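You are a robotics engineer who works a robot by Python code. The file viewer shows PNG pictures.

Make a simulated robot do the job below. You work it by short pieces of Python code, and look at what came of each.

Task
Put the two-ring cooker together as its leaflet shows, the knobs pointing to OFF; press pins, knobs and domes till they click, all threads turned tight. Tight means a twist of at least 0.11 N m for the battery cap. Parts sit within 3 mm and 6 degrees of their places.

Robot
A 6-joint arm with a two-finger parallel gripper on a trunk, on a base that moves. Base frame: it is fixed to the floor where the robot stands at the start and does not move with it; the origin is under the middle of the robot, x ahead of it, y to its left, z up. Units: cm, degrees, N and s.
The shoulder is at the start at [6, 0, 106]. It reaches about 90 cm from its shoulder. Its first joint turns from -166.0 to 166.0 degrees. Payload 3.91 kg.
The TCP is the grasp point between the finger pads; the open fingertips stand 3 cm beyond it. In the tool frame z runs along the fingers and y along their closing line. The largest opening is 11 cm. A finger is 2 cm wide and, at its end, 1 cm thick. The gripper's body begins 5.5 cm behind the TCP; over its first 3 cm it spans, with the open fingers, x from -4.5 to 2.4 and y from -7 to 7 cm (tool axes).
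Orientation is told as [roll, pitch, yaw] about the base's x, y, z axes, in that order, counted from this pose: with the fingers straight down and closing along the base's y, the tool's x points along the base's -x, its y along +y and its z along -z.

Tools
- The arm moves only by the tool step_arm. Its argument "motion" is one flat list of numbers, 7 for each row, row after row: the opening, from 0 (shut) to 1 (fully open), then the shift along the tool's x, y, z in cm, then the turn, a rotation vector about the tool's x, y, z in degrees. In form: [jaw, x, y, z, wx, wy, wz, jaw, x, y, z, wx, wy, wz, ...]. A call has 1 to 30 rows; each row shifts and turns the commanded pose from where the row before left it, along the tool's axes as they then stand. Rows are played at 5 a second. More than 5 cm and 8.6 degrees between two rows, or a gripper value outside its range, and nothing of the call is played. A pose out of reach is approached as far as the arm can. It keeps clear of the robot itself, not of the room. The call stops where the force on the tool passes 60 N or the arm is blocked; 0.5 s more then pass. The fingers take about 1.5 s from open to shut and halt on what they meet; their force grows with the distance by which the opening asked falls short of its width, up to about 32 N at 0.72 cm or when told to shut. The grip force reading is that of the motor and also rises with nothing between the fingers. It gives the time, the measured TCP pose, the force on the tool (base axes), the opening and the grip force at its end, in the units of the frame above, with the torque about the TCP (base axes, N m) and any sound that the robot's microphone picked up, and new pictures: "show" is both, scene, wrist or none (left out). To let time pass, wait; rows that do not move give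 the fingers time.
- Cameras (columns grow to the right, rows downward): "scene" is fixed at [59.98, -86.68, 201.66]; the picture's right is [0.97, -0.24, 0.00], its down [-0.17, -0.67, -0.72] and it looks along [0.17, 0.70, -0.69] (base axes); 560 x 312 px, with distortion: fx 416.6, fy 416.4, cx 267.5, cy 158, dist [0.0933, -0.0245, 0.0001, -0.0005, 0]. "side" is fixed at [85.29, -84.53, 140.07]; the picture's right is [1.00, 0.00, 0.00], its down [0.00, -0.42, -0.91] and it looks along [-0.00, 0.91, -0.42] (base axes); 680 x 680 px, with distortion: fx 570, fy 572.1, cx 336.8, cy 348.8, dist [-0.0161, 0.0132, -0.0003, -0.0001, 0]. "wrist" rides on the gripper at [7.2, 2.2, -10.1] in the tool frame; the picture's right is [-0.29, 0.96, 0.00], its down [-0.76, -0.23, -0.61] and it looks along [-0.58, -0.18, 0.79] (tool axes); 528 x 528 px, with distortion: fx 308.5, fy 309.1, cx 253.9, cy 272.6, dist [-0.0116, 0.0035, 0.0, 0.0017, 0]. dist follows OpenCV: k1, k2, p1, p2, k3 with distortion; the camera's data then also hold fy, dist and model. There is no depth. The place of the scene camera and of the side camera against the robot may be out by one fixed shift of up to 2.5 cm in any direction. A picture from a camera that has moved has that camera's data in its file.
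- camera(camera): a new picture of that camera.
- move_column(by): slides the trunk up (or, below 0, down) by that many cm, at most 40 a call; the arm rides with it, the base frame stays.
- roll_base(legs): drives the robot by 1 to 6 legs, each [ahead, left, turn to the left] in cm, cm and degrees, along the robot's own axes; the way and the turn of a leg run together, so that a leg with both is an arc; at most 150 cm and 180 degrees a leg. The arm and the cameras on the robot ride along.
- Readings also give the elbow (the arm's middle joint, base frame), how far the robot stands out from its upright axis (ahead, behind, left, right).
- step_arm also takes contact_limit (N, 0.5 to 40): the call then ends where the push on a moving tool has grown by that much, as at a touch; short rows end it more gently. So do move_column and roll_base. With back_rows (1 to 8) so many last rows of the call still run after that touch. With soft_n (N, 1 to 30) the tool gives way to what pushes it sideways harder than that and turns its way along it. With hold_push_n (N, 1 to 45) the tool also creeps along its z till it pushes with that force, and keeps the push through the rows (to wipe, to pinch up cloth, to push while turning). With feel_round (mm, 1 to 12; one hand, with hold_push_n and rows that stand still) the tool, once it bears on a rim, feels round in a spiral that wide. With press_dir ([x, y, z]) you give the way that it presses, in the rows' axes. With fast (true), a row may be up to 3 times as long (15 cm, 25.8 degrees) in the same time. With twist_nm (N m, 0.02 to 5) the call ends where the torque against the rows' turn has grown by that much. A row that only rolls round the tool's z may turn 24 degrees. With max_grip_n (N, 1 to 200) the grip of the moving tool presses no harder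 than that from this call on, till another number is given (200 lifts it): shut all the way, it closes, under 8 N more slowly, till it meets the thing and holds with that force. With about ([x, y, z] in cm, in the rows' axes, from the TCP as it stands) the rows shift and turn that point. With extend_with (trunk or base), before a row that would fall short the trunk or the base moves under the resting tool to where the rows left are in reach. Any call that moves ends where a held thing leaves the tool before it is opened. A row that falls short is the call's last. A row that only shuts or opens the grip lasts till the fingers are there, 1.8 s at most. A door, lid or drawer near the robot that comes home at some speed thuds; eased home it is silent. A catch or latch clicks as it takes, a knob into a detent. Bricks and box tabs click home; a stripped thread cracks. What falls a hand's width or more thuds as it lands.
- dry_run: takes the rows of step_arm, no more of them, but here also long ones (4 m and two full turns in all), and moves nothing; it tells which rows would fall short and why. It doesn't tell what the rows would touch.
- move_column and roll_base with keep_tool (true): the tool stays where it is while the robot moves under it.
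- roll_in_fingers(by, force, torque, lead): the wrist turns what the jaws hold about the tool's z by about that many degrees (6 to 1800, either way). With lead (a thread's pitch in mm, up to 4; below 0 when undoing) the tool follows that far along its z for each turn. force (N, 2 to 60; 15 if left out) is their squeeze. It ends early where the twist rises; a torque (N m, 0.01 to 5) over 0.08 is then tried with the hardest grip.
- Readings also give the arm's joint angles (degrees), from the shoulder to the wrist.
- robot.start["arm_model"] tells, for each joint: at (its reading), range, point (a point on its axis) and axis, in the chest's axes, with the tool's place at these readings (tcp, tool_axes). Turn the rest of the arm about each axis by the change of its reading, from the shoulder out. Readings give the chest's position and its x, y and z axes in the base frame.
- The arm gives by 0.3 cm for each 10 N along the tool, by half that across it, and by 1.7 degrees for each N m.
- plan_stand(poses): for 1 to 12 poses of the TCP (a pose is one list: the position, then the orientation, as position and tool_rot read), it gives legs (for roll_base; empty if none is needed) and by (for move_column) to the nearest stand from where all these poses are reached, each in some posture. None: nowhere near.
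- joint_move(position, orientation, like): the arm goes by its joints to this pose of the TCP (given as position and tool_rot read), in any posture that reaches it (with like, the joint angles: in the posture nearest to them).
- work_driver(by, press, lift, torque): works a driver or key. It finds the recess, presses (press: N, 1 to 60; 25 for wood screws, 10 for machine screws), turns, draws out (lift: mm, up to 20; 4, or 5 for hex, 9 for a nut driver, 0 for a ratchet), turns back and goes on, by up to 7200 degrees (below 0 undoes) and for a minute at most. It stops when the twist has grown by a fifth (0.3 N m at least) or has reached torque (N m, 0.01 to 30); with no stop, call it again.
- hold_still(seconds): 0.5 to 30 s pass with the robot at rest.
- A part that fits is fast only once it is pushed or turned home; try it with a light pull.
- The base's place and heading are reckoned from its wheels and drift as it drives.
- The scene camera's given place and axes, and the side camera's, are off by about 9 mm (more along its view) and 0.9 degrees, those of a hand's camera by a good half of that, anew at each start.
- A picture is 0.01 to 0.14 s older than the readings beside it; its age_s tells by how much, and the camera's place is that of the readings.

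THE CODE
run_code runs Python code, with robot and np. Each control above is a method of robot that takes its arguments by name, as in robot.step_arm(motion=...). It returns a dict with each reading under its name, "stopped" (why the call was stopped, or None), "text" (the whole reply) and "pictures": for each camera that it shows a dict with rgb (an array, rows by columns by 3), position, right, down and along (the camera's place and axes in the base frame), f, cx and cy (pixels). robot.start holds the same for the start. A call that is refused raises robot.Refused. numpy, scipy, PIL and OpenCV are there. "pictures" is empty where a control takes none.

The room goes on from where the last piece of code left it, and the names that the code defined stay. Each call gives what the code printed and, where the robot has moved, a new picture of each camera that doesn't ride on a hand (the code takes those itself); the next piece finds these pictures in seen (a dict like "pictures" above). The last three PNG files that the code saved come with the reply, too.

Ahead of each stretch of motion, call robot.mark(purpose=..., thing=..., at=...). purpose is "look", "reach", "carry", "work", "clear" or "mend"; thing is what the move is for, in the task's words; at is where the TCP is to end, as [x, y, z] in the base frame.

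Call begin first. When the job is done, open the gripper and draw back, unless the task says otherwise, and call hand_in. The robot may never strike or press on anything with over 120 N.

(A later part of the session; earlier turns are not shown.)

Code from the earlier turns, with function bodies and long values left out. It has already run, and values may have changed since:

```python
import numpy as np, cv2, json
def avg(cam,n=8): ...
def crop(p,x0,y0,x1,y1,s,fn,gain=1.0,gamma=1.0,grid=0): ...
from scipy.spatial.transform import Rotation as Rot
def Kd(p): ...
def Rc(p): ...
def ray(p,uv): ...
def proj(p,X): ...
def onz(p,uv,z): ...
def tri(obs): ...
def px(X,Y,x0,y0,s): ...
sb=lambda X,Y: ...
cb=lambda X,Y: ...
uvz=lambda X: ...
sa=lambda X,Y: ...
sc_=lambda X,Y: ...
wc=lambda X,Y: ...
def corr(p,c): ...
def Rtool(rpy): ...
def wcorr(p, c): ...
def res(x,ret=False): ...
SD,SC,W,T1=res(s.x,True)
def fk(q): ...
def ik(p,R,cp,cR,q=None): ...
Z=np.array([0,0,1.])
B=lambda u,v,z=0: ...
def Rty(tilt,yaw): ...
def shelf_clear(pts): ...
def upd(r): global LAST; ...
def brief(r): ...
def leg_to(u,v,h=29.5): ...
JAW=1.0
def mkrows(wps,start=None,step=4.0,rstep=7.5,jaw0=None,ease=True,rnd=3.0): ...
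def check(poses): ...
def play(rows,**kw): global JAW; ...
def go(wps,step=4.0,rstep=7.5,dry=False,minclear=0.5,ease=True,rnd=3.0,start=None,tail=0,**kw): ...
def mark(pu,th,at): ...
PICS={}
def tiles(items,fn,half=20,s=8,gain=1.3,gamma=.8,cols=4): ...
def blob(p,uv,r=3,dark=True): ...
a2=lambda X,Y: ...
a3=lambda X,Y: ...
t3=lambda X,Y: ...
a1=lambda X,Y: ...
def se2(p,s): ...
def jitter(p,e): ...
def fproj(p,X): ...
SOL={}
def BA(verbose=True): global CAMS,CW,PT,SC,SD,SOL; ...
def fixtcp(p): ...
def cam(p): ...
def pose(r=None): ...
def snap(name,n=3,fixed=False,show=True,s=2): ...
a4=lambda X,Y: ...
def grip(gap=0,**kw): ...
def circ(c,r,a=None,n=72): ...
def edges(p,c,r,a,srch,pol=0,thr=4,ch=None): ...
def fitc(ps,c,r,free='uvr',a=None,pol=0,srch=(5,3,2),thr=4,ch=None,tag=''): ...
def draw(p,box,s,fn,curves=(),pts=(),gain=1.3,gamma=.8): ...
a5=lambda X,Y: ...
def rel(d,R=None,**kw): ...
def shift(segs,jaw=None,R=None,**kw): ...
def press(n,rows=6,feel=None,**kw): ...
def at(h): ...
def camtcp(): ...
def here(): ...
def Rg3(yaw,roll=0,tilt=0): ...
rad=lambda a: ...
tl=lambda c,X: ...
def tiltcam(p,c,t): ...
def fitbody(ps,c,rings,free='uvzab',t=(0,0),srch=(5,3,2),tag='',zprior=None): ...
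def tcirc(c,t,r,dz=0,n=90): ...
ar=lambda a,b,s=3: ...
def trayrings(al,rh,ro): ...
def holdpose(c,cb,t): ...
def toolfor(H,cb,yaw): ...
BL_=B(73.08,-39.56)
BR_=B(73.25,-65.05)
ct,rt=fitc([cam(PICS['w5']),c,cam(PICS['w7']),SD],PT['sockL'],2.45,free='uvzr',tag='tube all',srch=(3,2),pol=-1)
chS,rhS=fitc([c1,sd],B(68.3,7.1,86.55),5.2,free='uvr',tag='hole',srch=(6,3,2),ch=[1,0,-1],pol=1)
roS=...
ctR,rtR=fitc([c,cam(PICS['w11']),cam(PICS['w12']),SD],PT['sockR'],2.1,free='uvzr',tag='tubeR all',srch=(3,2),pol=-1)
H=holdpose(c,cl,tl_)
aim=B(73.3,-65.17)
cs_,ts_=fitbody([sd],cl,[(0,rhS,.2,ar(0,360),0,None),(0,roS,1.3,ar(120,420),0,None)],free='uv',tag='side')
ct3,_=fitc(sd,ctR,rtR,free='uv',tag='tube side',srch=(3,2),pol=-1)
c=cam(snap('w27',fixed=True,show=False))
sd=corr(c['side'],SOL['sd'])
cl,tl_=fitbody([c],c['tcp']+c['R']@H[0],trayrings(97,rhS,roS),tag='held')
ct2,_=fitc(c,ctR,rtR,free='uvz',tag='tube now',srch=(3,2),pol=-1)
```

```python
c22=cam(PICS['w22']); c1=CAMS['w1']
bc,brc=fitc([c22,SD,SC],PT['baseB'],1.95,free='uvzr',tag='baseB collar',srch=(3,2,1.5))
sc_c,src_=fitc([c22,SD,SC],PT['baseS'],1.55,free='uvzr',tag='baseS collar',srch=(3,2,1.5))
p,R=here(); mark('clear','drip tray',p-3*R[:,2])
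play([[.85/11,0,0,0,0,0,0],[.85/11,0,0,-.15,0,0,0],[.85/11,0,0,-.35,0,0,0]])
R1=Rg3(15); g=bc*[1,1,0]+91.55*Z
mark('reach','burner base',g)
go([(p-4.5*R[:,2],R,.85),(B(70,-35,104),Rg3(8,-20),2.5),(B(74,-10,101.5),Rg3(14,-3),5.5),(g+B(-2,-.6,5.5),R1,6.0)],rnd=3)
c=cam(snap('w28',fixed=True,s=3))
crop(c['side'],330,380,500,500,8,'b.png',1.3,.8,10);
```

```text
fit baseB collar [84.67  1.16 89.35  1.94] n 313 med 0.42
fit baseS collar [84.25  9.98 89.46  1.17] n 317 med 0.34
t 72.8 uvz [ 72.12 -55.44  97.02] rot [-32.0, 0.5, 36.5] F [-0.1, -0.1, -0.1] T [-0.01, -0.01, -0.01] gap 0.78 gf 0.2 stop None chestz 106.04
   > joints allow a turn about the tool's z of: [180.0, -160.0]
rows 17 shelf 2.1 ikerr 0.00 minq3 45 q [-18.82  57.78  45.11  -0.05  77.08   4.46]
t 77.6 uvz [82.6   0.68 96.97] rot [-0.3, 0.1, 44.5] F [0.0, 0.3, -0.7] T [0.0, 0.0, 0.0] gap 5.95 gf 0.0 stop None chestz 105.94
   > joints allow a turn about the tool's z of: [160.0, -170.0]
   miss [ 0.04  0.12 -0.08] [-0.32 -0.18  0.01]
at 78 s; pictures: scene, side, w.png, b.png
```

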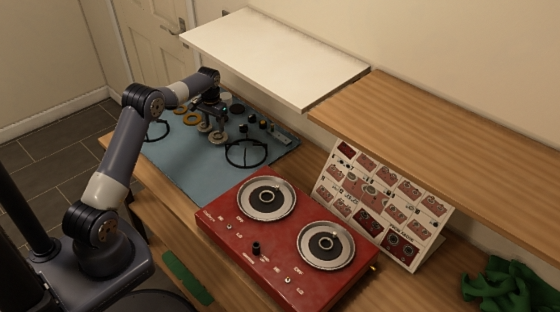

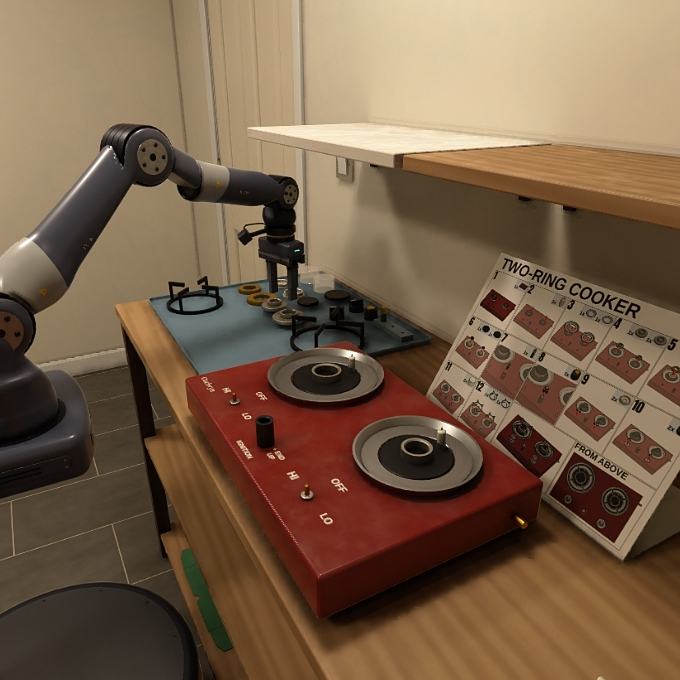

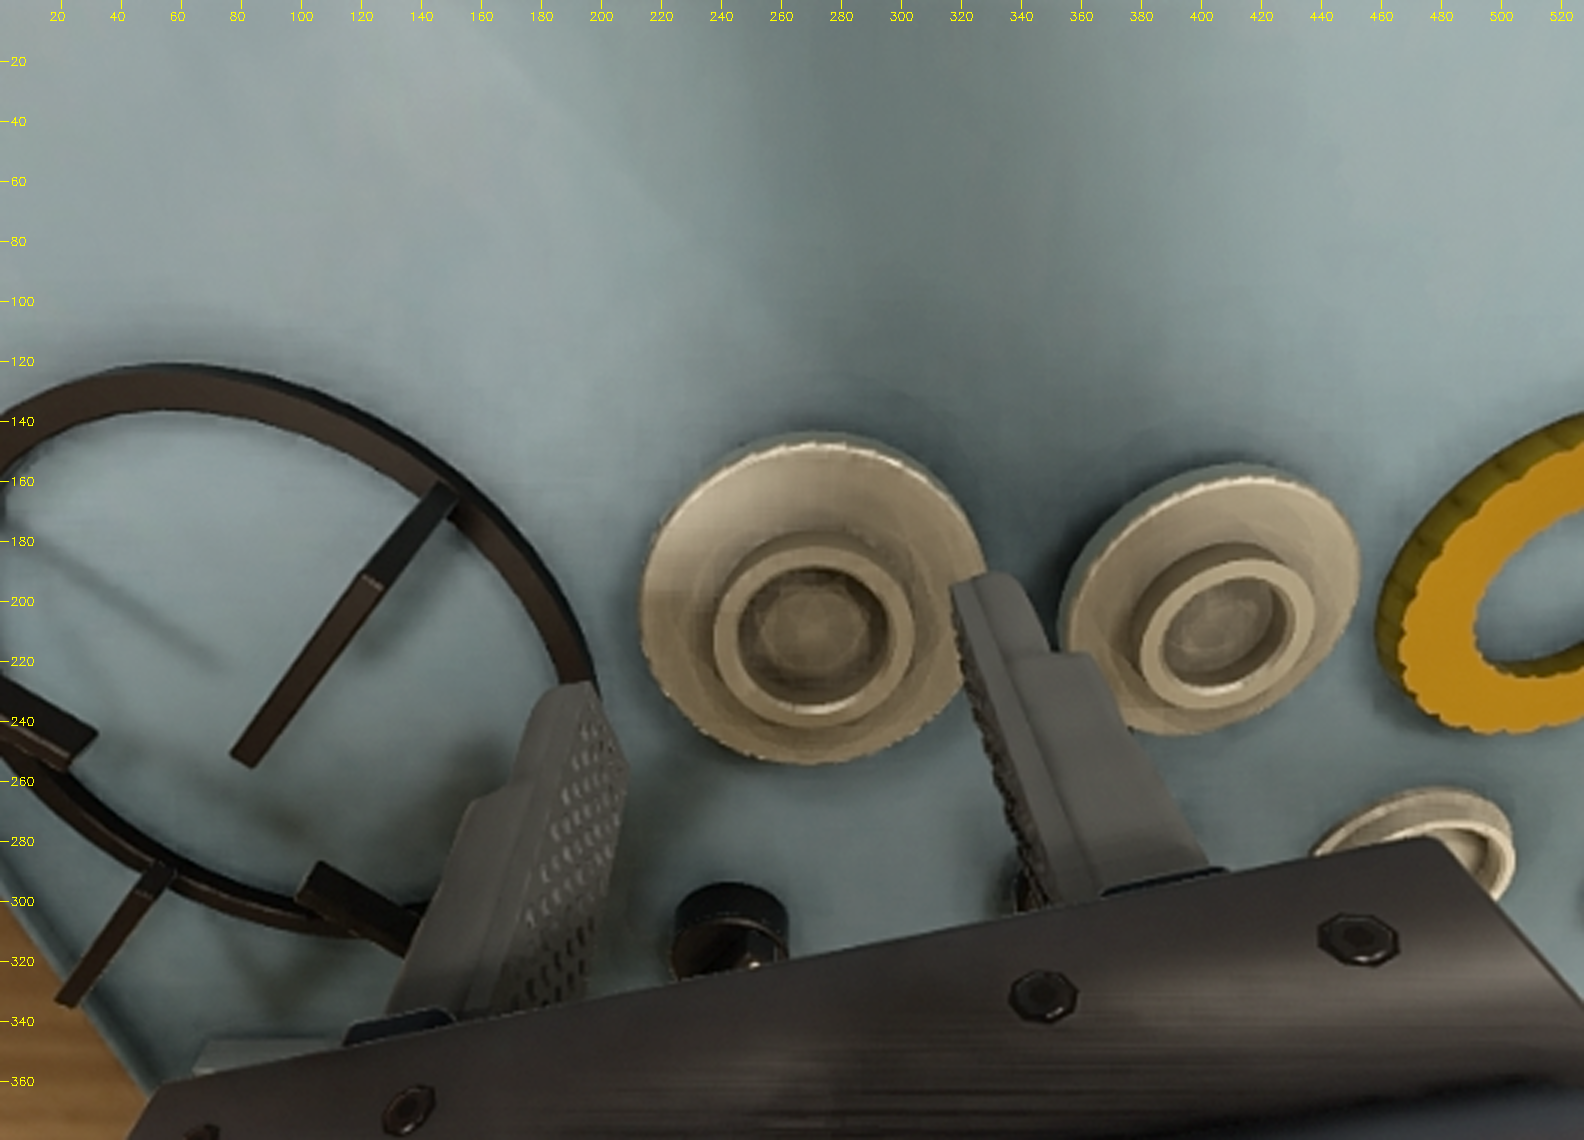

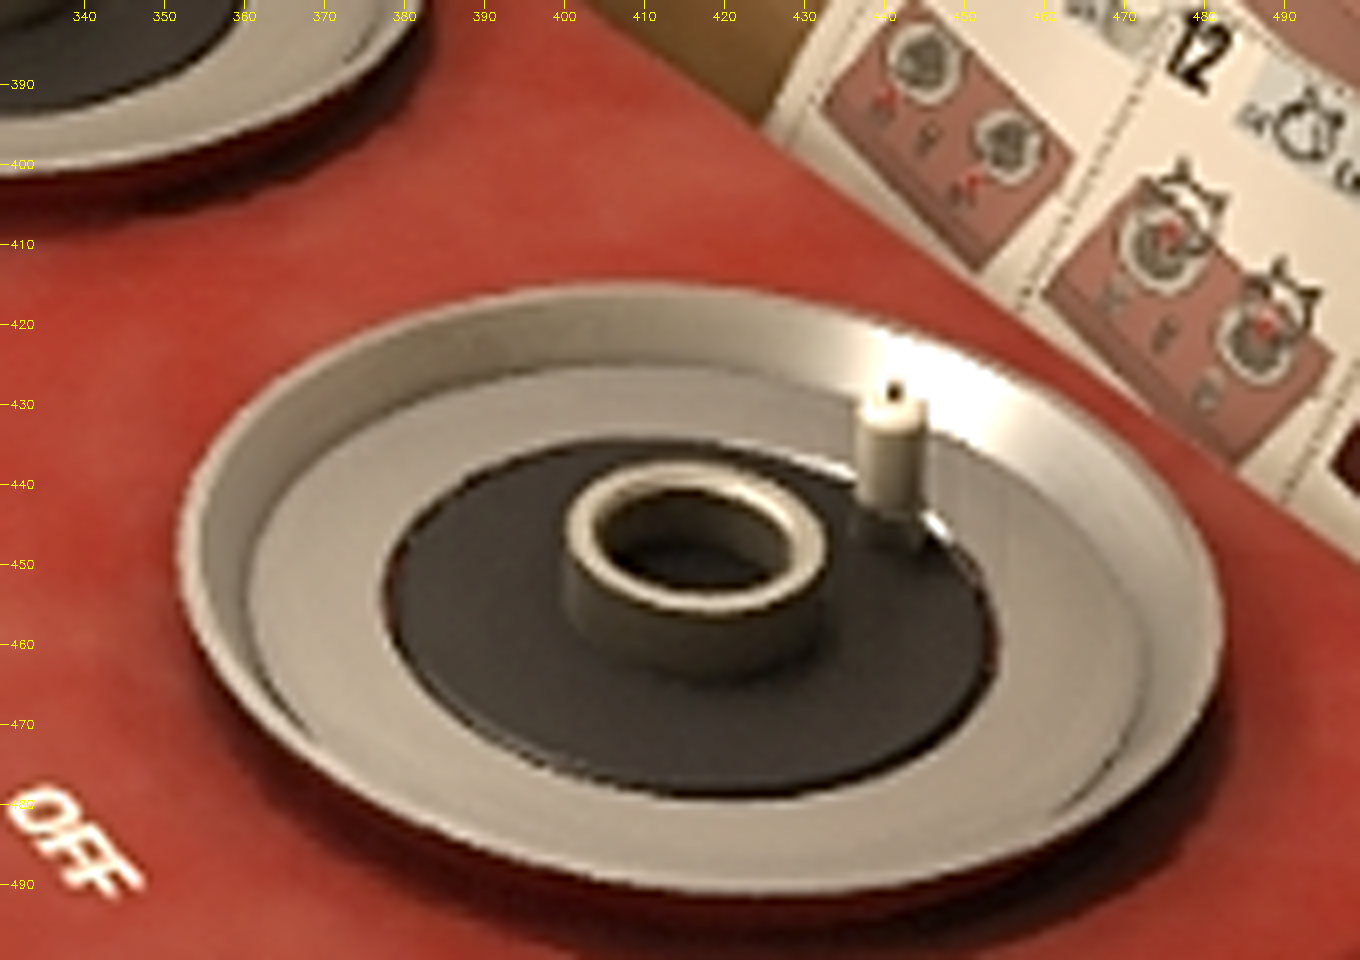

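```python
c28=c
bc,brc=fitc([c,c22,SD],onz(c,t3(814,637),89.35),2.05,free='uvzr',tag='B collar',srch=(2,1.5,1.5),pol=-1)
bi,bri=fitc([c,c22],bc,1.55,free='uvzr',tag='B bore',srch=(2,1.5,1.5),pol=1)
bf,brf=fitc([c,c22,SD],bc-1*Z,3.8,free='uvzr',a=[np.r_[ar(-80,50),ar(250,290)],ar(-60,100),ar(0,200)],tag='B flange',srch=(3,2,1.5))
sc_c,src_=fitc([c,c22,SD],onz(c,t3(1226,634),89.35),1.7,free='uvzr',tag='S collar',srch=(2,1.5,1.5),pol=-1)
si,sri=fitc([c,c22],sc_c,1.2,free='uvzr',tag='S bore',srch=(2,1.5,1.5),pol=1)
sf,srf=fitc([c,c22,SD],sc_c-1*Z,3.1,free='uvzr',a=[ar(20,150),ar(-60,100),ar(0,200)],tag='S flange',srch=(3,2,1.5))
a=draw(c,(200,130,470,270),5,'a.png',[circ(bc,brc),circ(bi,bri),circ(bf,brf),circ(sc_c,src_),circ(si,sri),circ(sf,srf)],gain=1.1)
draw(c22,(40,200,200,340),7,'b.png',[circ(bc,brc),circ(bf,brf),circ(bf-.7*Z,brf),circ(bc*[1,1,0]+86.35*Z,1.75),circ(sc_c,src_),circ(sf,srf),circ(sc_c*[1,1,0]+86.35*Z,1.4)],gain=1.3);
```

```text
fit B collar [84.5   1.41 89.34  2.2 ] n 354 med 0.22
fit B bore [84.43  1.41 89.34  1.68] n 236 med 0.37
fit B flange [84.51  1.48 88.32  3.99] n 160 med 0.33
fit S collar [84.52 10.39 89.36  1.8 ] n 342 med 0.25
fit S bore [84.55 10.46 89.31  1.2 ] n 175 med 0.39
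fit S flange [84.52 10.36 88.36  3.15] n 151 med 0.41
at 78 s; pictures: a.png, b.png
```

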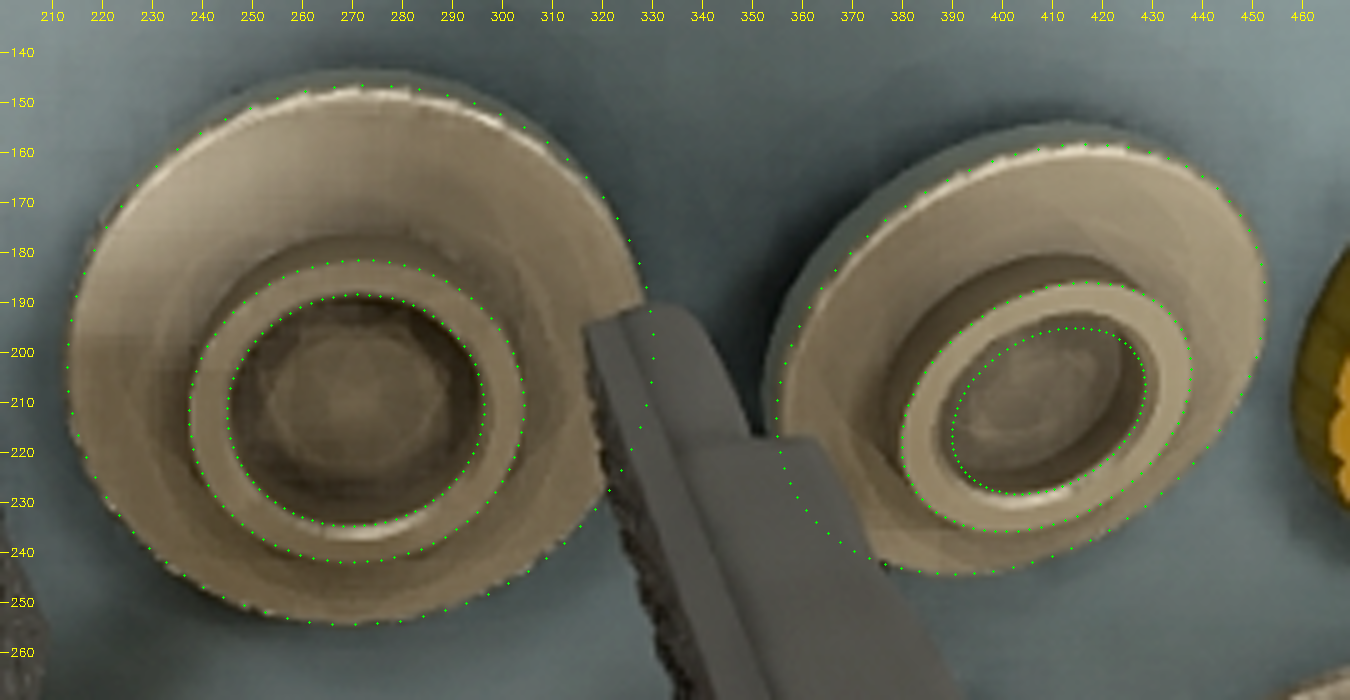

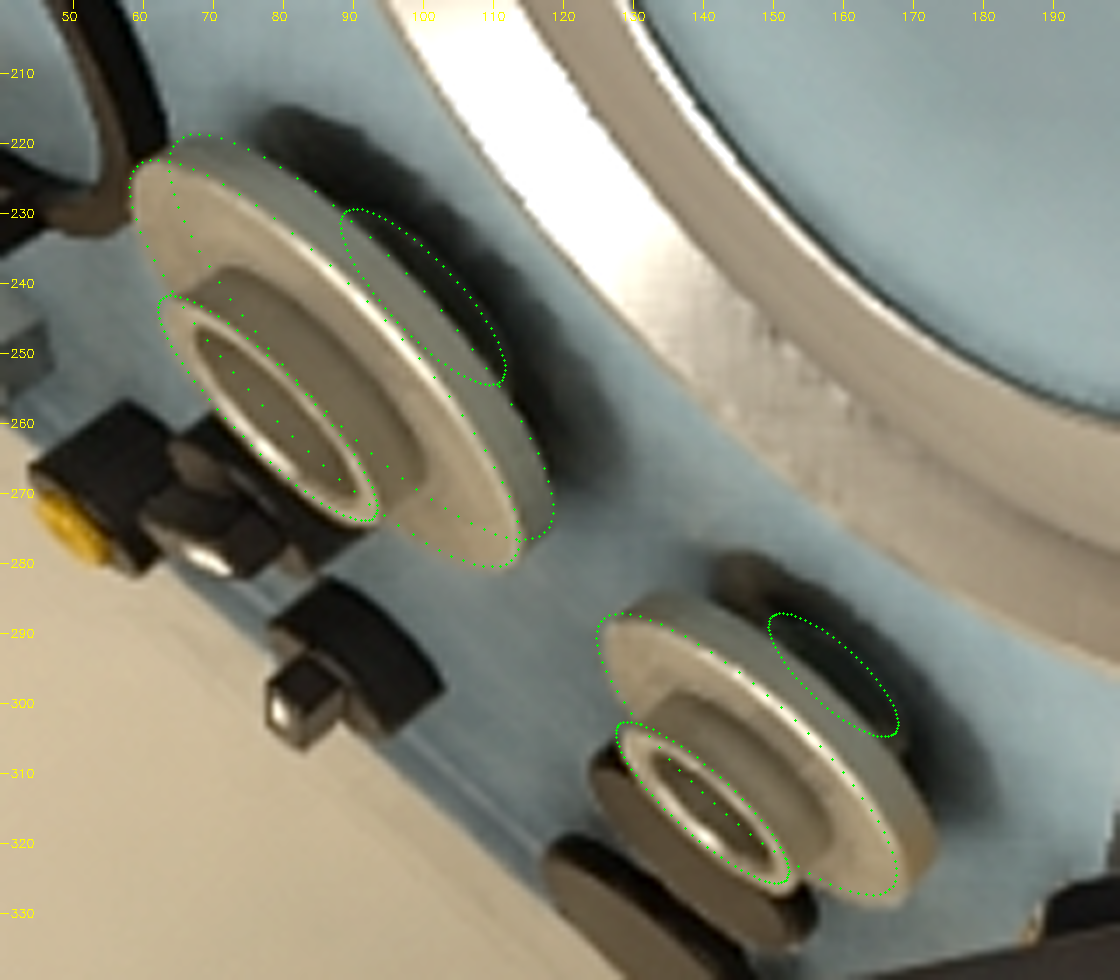

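```python
g=bc*[1,1,0]+91.55*Z
go([(g+2.2*Z,R1,5.8),(g,R1,5.6)],step=2.0,rnd=1.5,contact_limit=6)
grip(0,max_grip_n=25)
cG=cam(snap('w29',show=False))
def baserings(rc,rf,yaw): return [(0,rc,3.0,np.r_[ar(yaw+125,yaw+235),ar(yaw-45,yaw+35)],0,None),(0,rf,1.97,ar(yaw+120,yaw+240),0,None),(0,rc-.5,3.0,ar(yaw+120,yaw+240),0,None)]
cb_,tb=fitbody([cG],bc*[1,1,0]+86.35*Z,baserings(2.2,4.0,15),free='uv',tag='gripped',srch=(3,2)); H=holdpose(cG,cb_,(0,0)); print(H[0])
draw(cG,(150,90,370,300),5,'a.png',[circ(cb_+3*Z,2.2),circ(cb_+1.97*Z,4.0)],gain=1.1)
mark('carry','burner base',toolfor(H,BL_+93.9*Z,-30)[0])
go([toolfor(H,cb_+B(-.3,0,4.0),0),toolfor(H,B(76,-6,95),-8),toolfor(H,B(72,-27,98),-24),toolfor(H,BL_+B(-.3,0,97.5),-30),toolfor(H,BL_+B(0,0,95.9),-30)],rnd=2)
c=cam(snap('w30',fixed=True,s=3))
crop(c['side'],270,320,380,400,12,'b.png',1.3,.8,10);
```

```text
rows 4 shelf 3.5 ikerr 0.00 minq3 40 q [-18.99  64.87  40.89   0.01  74.18   4.61]
t 80.3 uvz [84.55  1.43 91.57] rot [-0.2, 0.1, 44.5] F [0.3, 0.1, -1.0] T [-0.01, 0.01, 0.06] gap 5.67 gf 0.2 stop None chestz 105.94
   > joints allow a turn about the tool's z of: [160.0, -170.0]
   miss [0.1  0.03 0.06] [-0.25 -0.06  0.03]
t 81.3 uvz [84.53  1.43 91.6 ] rot [-0.1, 0.0, 44.6] F [-0.3, -0.7, 1.2] T [-0.02, 0.04, 0.01] gap 4.29 gf 23.6 stop None chestz 105.94
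   > mean force: [-0.14, -0.05, 0.18]
   > joints allow a turn about the tool's z of: [160.0, -170.0]
body gripped [84.32  1.39 86.35  0.    0.  ] n 123 med 0.48
[0.12 0.03 5.19]
rows 14 shelf 2.2 ikerr 0.00 minq3 41 q [22.91 40.6  68.68 -0.09 70.71 -7.28]
t 85.1 uvz [ 73.45 -39.64 100.76] rot [0.1, 0.4, 14.8] F [-0.5, 0.5, -0.1] T [0.02, 0.01, 0.01] gap 4.29 gf 23.5 stop None chestz 105.87
   > joints allow a turn about the tool's z of: [180.0, -160.0]
   miss [ 0.21 -0.02 -0.37] [0.12 0.45 0.3 ]
at 85 s; pictures: scene, side, a.png, w.png, b.png
```

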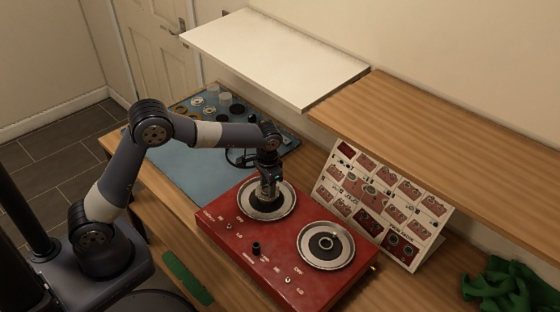

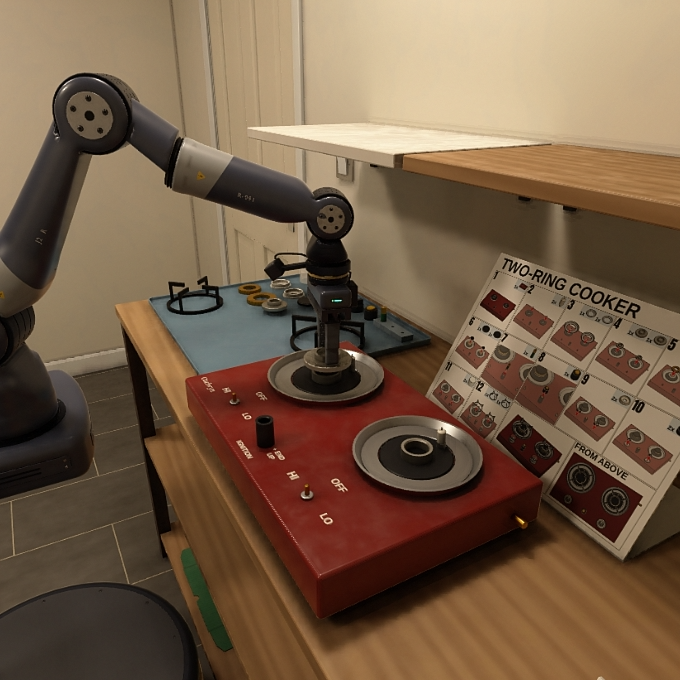

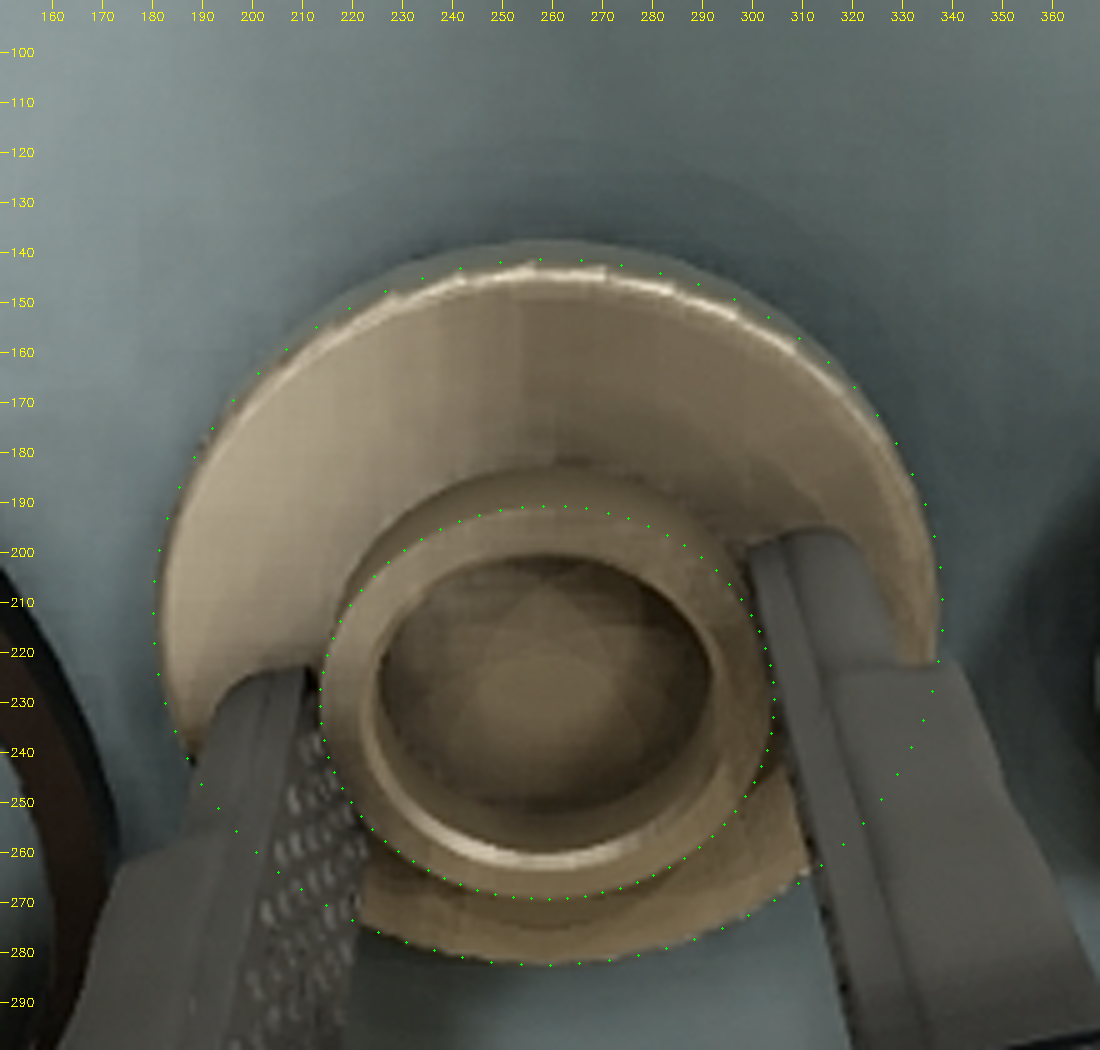

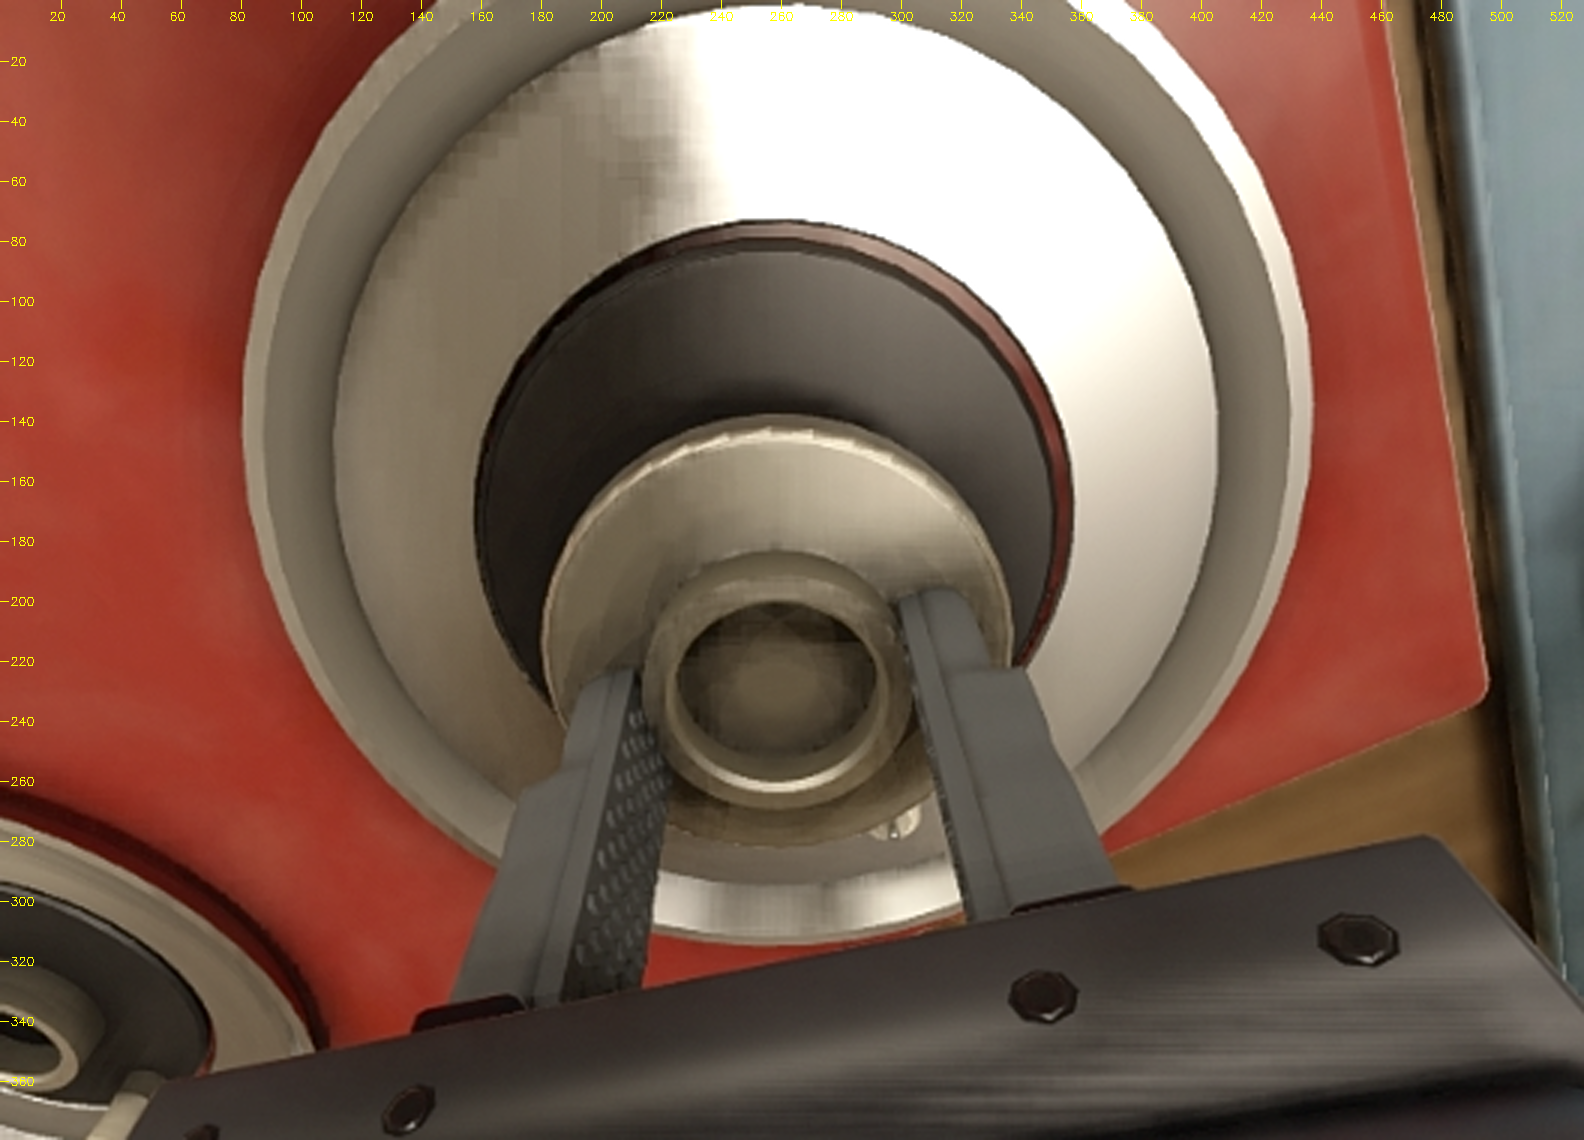

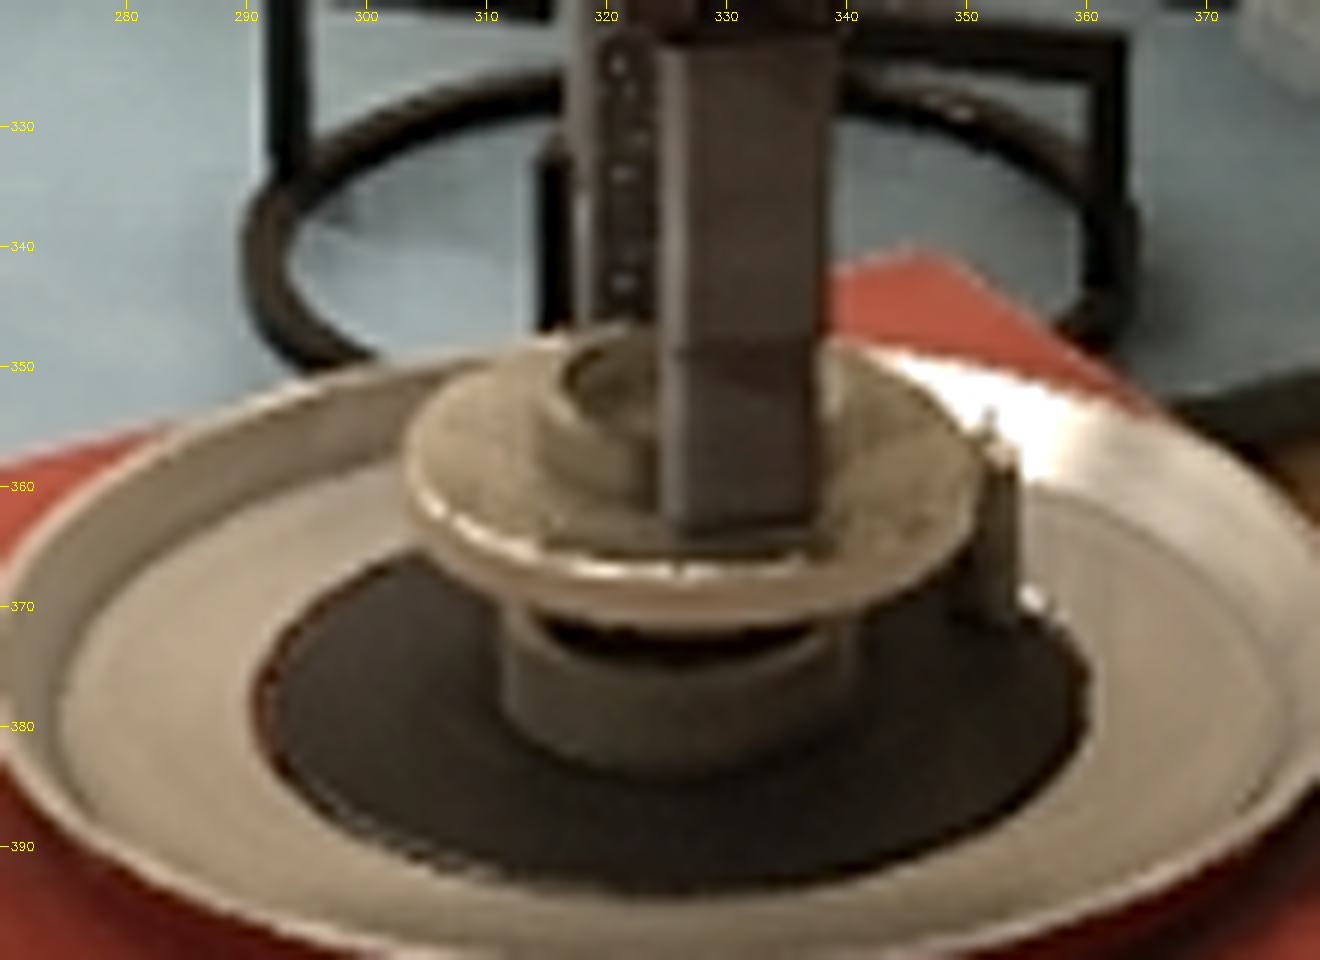

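```python
CMD=here()
def play(rows,**kw):
    global JAW,CMD
    r=upd(robot.step_arm(motion=[float(a) for row in rows for a in row],**kw)); JAW=rows[-1][0]; brief(r)
    p,R=CMD; turn=0
    for row in rows:
        p=p+R@np.array(row[1:4]); R=R@Rot.from_rotvec(np.radians(row[4:7])).as_matrix(); turn+=np.linalg.norm(row[4:7])
    pm,Rm=here(); s=r['stopped'] or ''
    mix=lambda w:Rot.from_matrix([R,Rm]).mean([1-w,w]).as_matrix()
    if 'measured one' in s or 'about' in kw or (s and turn>1.5): CMD=(pm,Rm)
    elif s or 'hold_push_n' in kw or 'soft_n' in kw: CMD=(pm,mix(.2))
    else: CMD=(.5*p+.5*pm,mix(.2))
    return r
_go=go
def go(wps,start=None,**kw):
    if start is None: start=CMD
    elif len(start)==2: start=(start[0],CMD[1]) if kw.pop('keepR',False) else start
    return _go(wps,start=start,**kw)
def fixed(c): return corr(c['side'],SOL['sd']),corr(c['scene'],SOL['sc'])
sd,scn=fixed(c)
def trayall(rh,ro): return [(0,rh,.2,ar(60,290),0,None),(0,ro,1.3,ar(0,360),0,None),(0,ro-.4,1.32,ar(0,360),0,None),(0,ro-1.22,.3,ar(40,320),0,None)]
ty,_=fitbody([c],B(72.95,-39.5,93.35),trayall(5.88,9.81),free='uvz',tag='drip',srch=(5,3,2))
cb_,tb=fitbody([c],c['tcp']+c['R']@H[0],baserings(2.2,4.0,-15),free='uv',tag='base',srch=(3,2))
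cd,rd=fitc(c,ty+.38*Z,5.55,free='uvr',a=ar(85,250),tag='disc top',srch=(2,1.5))
fl,_=fitc(sd,cb_+1.97*Z,4.0,free='uv',a=np.r_[ar(120,200),ar(290,370)],tag='flange side',srch=(3,2),pol=0)
print(fproj(sd,cb_+1.97*Z),fproj(sd,fl),fproj(sd,ct))
draw(c,(70,0,450,320),4,'a.png',[circ(cb_+3*Z,2.2),circ(cd,rd),circ(ty+.2*Z,5.88),circ(ty+1.3*Z,9.81)],gain=1.0);
```

```text
body drip [ 72.99 -39.51  93.34   0.     0.  ] n 312 med 0.39
body base [ 73.21 -39.56  95.49   0.     0.  ] n 125 med 0.43
fit disc top [ 73.02 -39.64  93.72   5.6 ] n 29 med 0.16
fit flange side [ 73.21 -39.67  97.46   4.  ] n 43 med 0.6
[[327.   357.24]] [[327.29 357.49]] [[326.06 369.41]]
at 85 s; pictures: a.png
```

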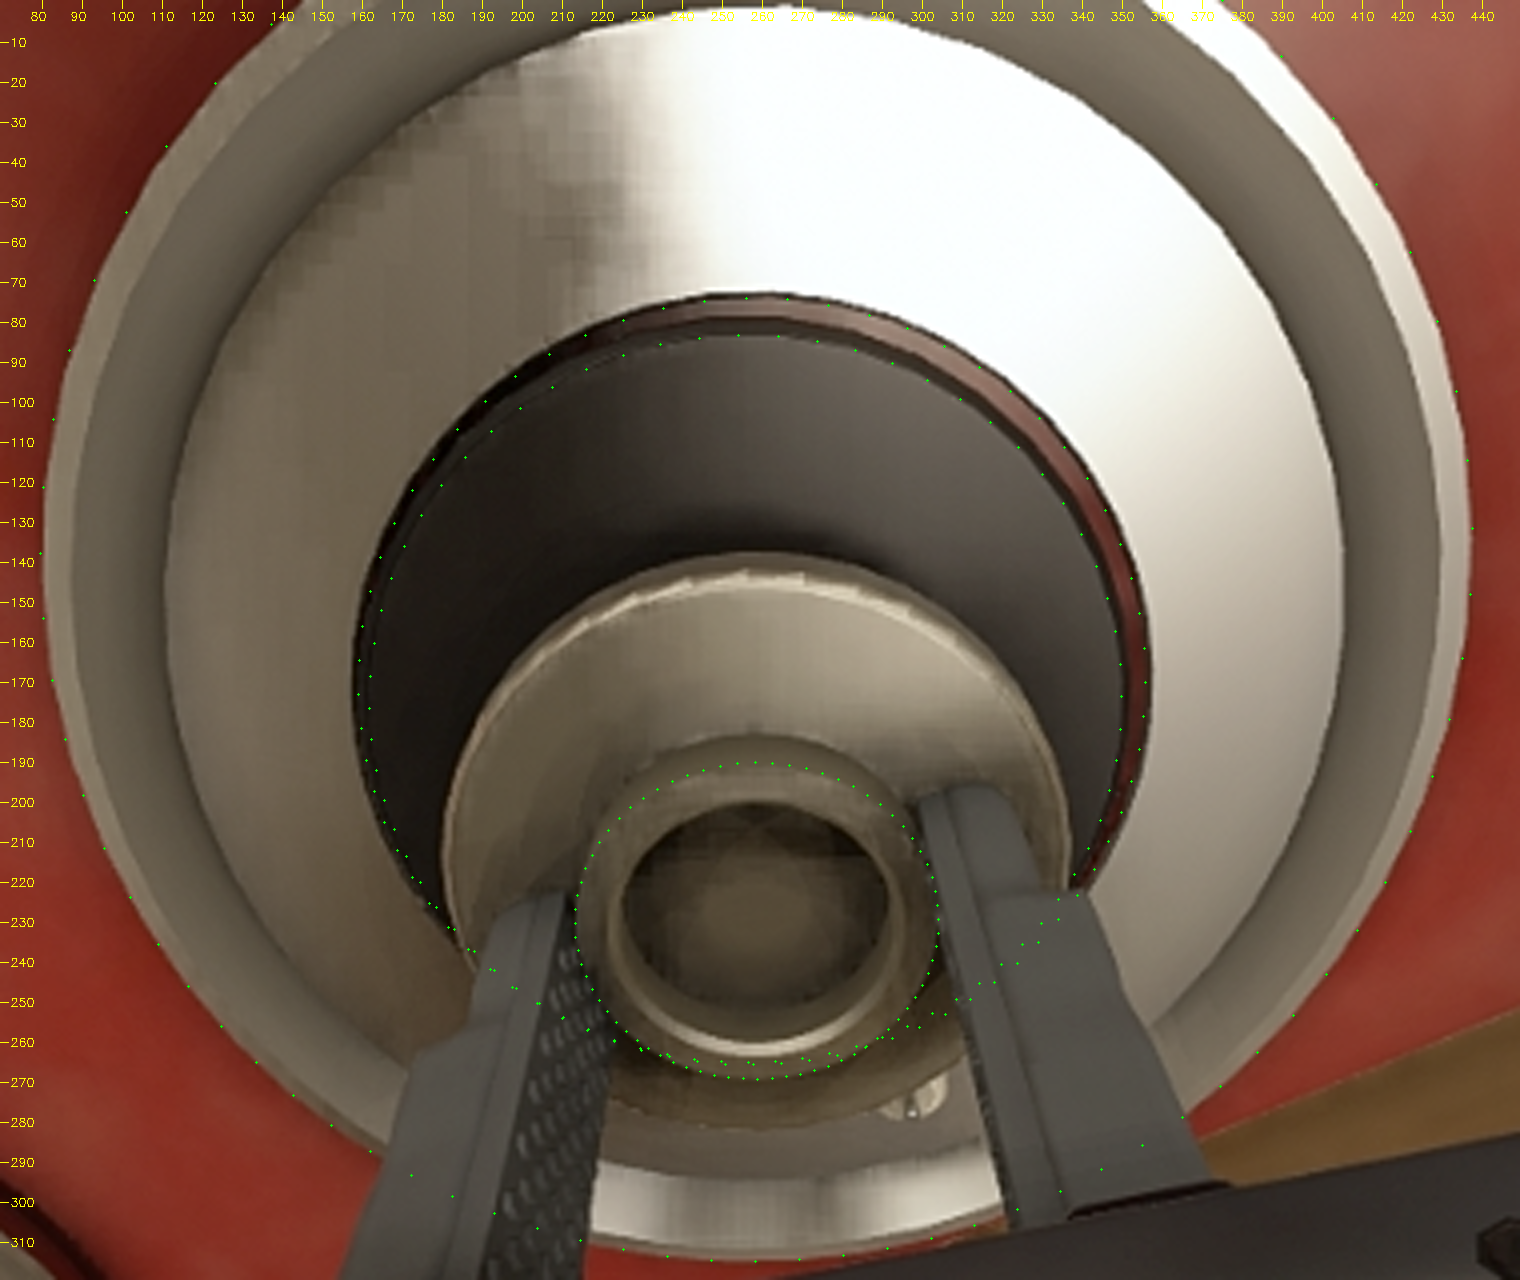

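```python
r=shift([(B(-.17,-.02,-.1),1),(B(0,0,-1.9),6)],contact_limit=5); print('bottom',at(H[0]))
c=cam(snap('w31',fixed=True,show=False)); crop(c['side'],270,320,380,400,12,'b.png',1.3,.8,10);
```

```text
t 87.2 uvz [ 72.94 -39.72  99.27] rot [0.2, 0.2, 14.7] F [1.4, 1.4, -0.8] T [0.03, -0.08, -0.06] gap 4.29 gf 23.3 stop stopped in row 7: the force on the tool changed by as much as was asked; the commanded pose now lies on the row's line, as far along as the tool got chestz 105.87
   > joints allow a turn about the tool's z of: [180.0, -160.0]
   > stopped in row 7: the force on the tool changed by as much as was asked; the commanded pose now lies on the row's line, as far along as the tool got
bottom [ 72.82 -39.67  94.1 ]
at 87 s; pictures: scene, side, b.png
```

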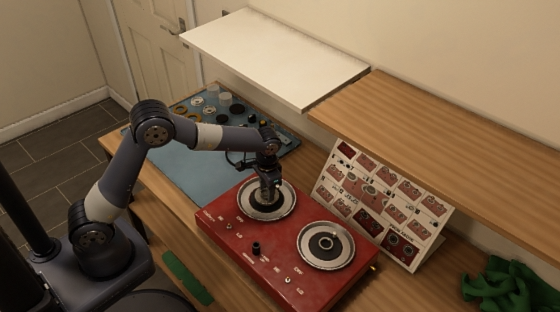

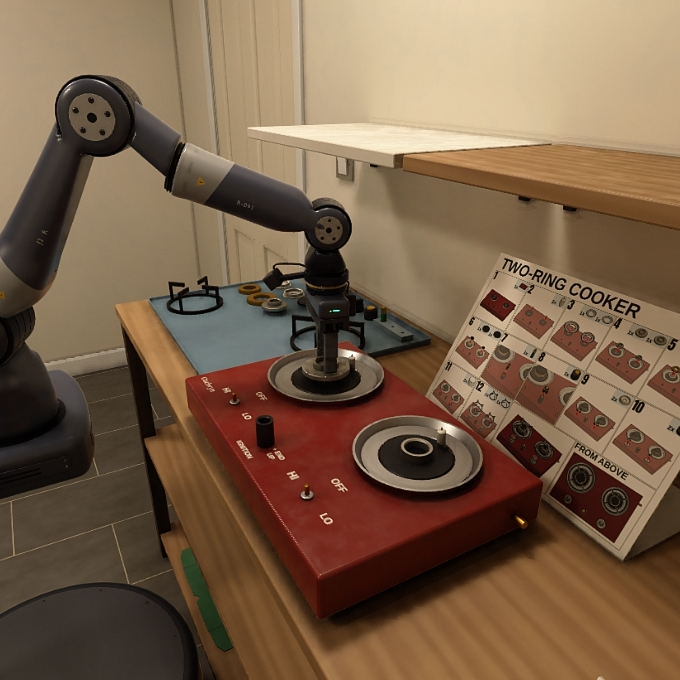

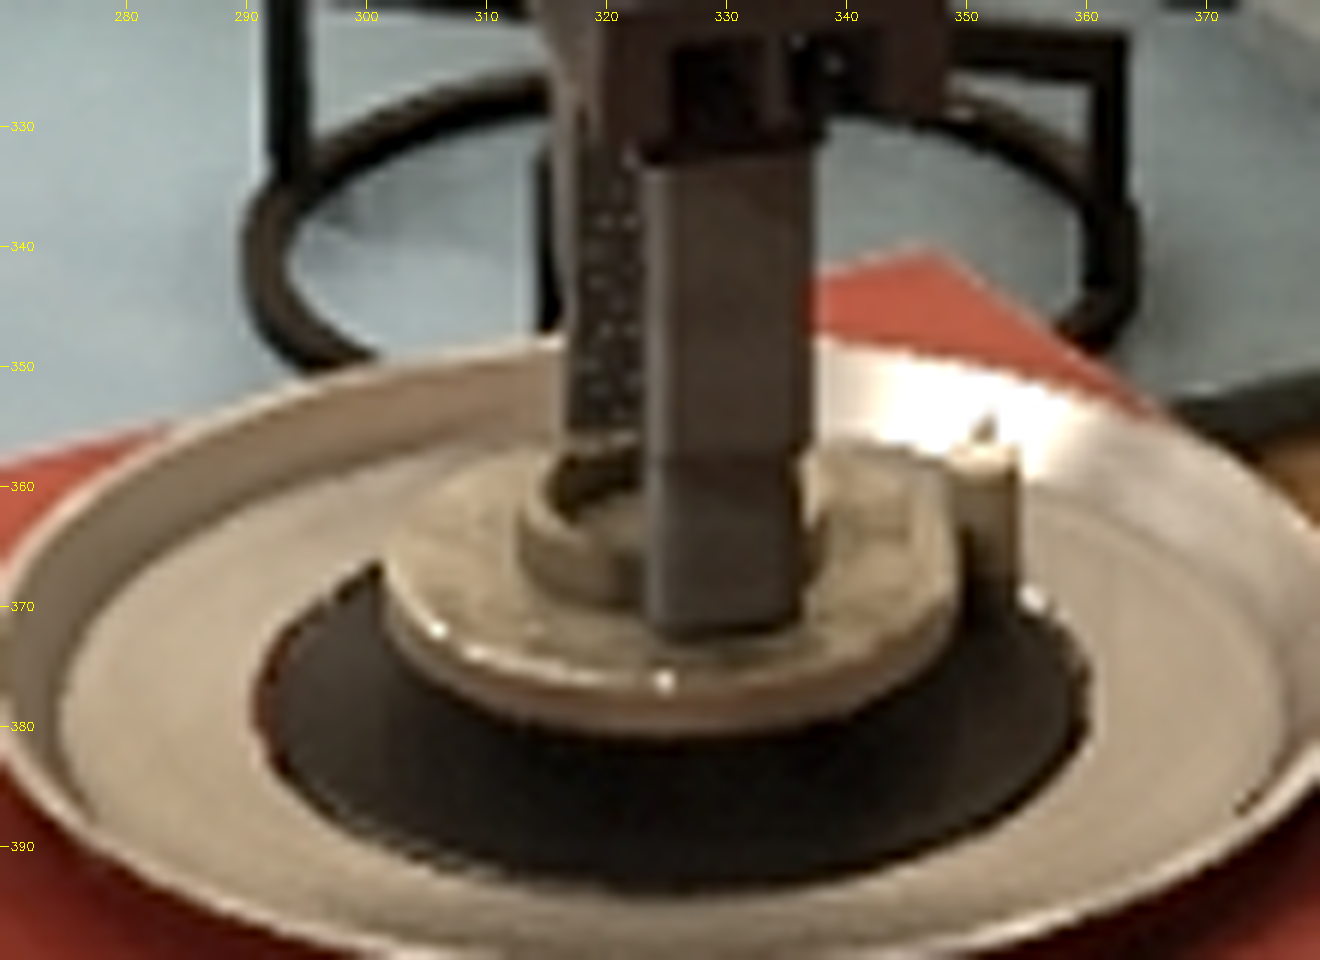

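```python
p,R=CMD; mark('clear','burner base',p+2.5*Z); grip(5.2)
R1=Rg3(22); g=sc_c*[1,1,0]+91.55*Z
mark('reach','burner base',g)
go([(p+2.8*Z+B(-.3,0),R,5.2),(B(72,-20,101),Rg3(0),5.2),(B(79,4,97.5),Rg3(18),5.0),(g+B(-.6,-.2,2.6),R1,5.0)],rnd=2.5)
c=cam(snap('w32',fixed=True,s=3)); sd,scn=fixed(c)
c2,r2=fitc([c],sc_c,1.8,free='uv',tag='S collar',srch=(3,2,1.5),pol=-1)
fitc([sd,scn],BL_+97.1*Z,2.2,free='uvz',tag='placed collar',srch=(3,2),pol=0)
crop(c['side'],270,320,380,400,12,'b.png',1.3,.8,10);
```

```text
t 87.7 uvz [ 72.96 -39.67  99.21] rot [0.3, 0.4, 14.7] F [-0.4, -0.6, 0.8] T [-0.01, 0.03, 0.0] gap 5.22 gf 0.1 stop None chestz 105.87
   > mean force: [0.8, 0.62, -0.4]
   > joints allow a turn about the tool's z of: [180.0, -160.0]
rows 16 shelf 3.3 ikerr 0.00 minq3 26 q [-26.35  70.01  25.97  -0.04  84.01   4.98]
t 92.0 uvz [84.12 10.08 94.16] rot [-0.2, -0.1, 51.0] F [-0.2, 0.0, -0.8] T [0.02, 0.01, -0.01] gap 5.01 gf 0.0 stop None chestz 106.05
   > joints allow a turn about the tool's z of: [160.0, -170.0]
   miss [ 0.19 -0.09 -0.04] [-0.03 -0.17 -0.52]
fit S collar [84.44 10.47 89.36  1.8 ] n 120 med 0.14
fit placed collar [ 73.1  -40.21  97.13   2.2 ] n 198 med 0.8
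at 92 s; pictures: scene, side, w.png, b.png
```

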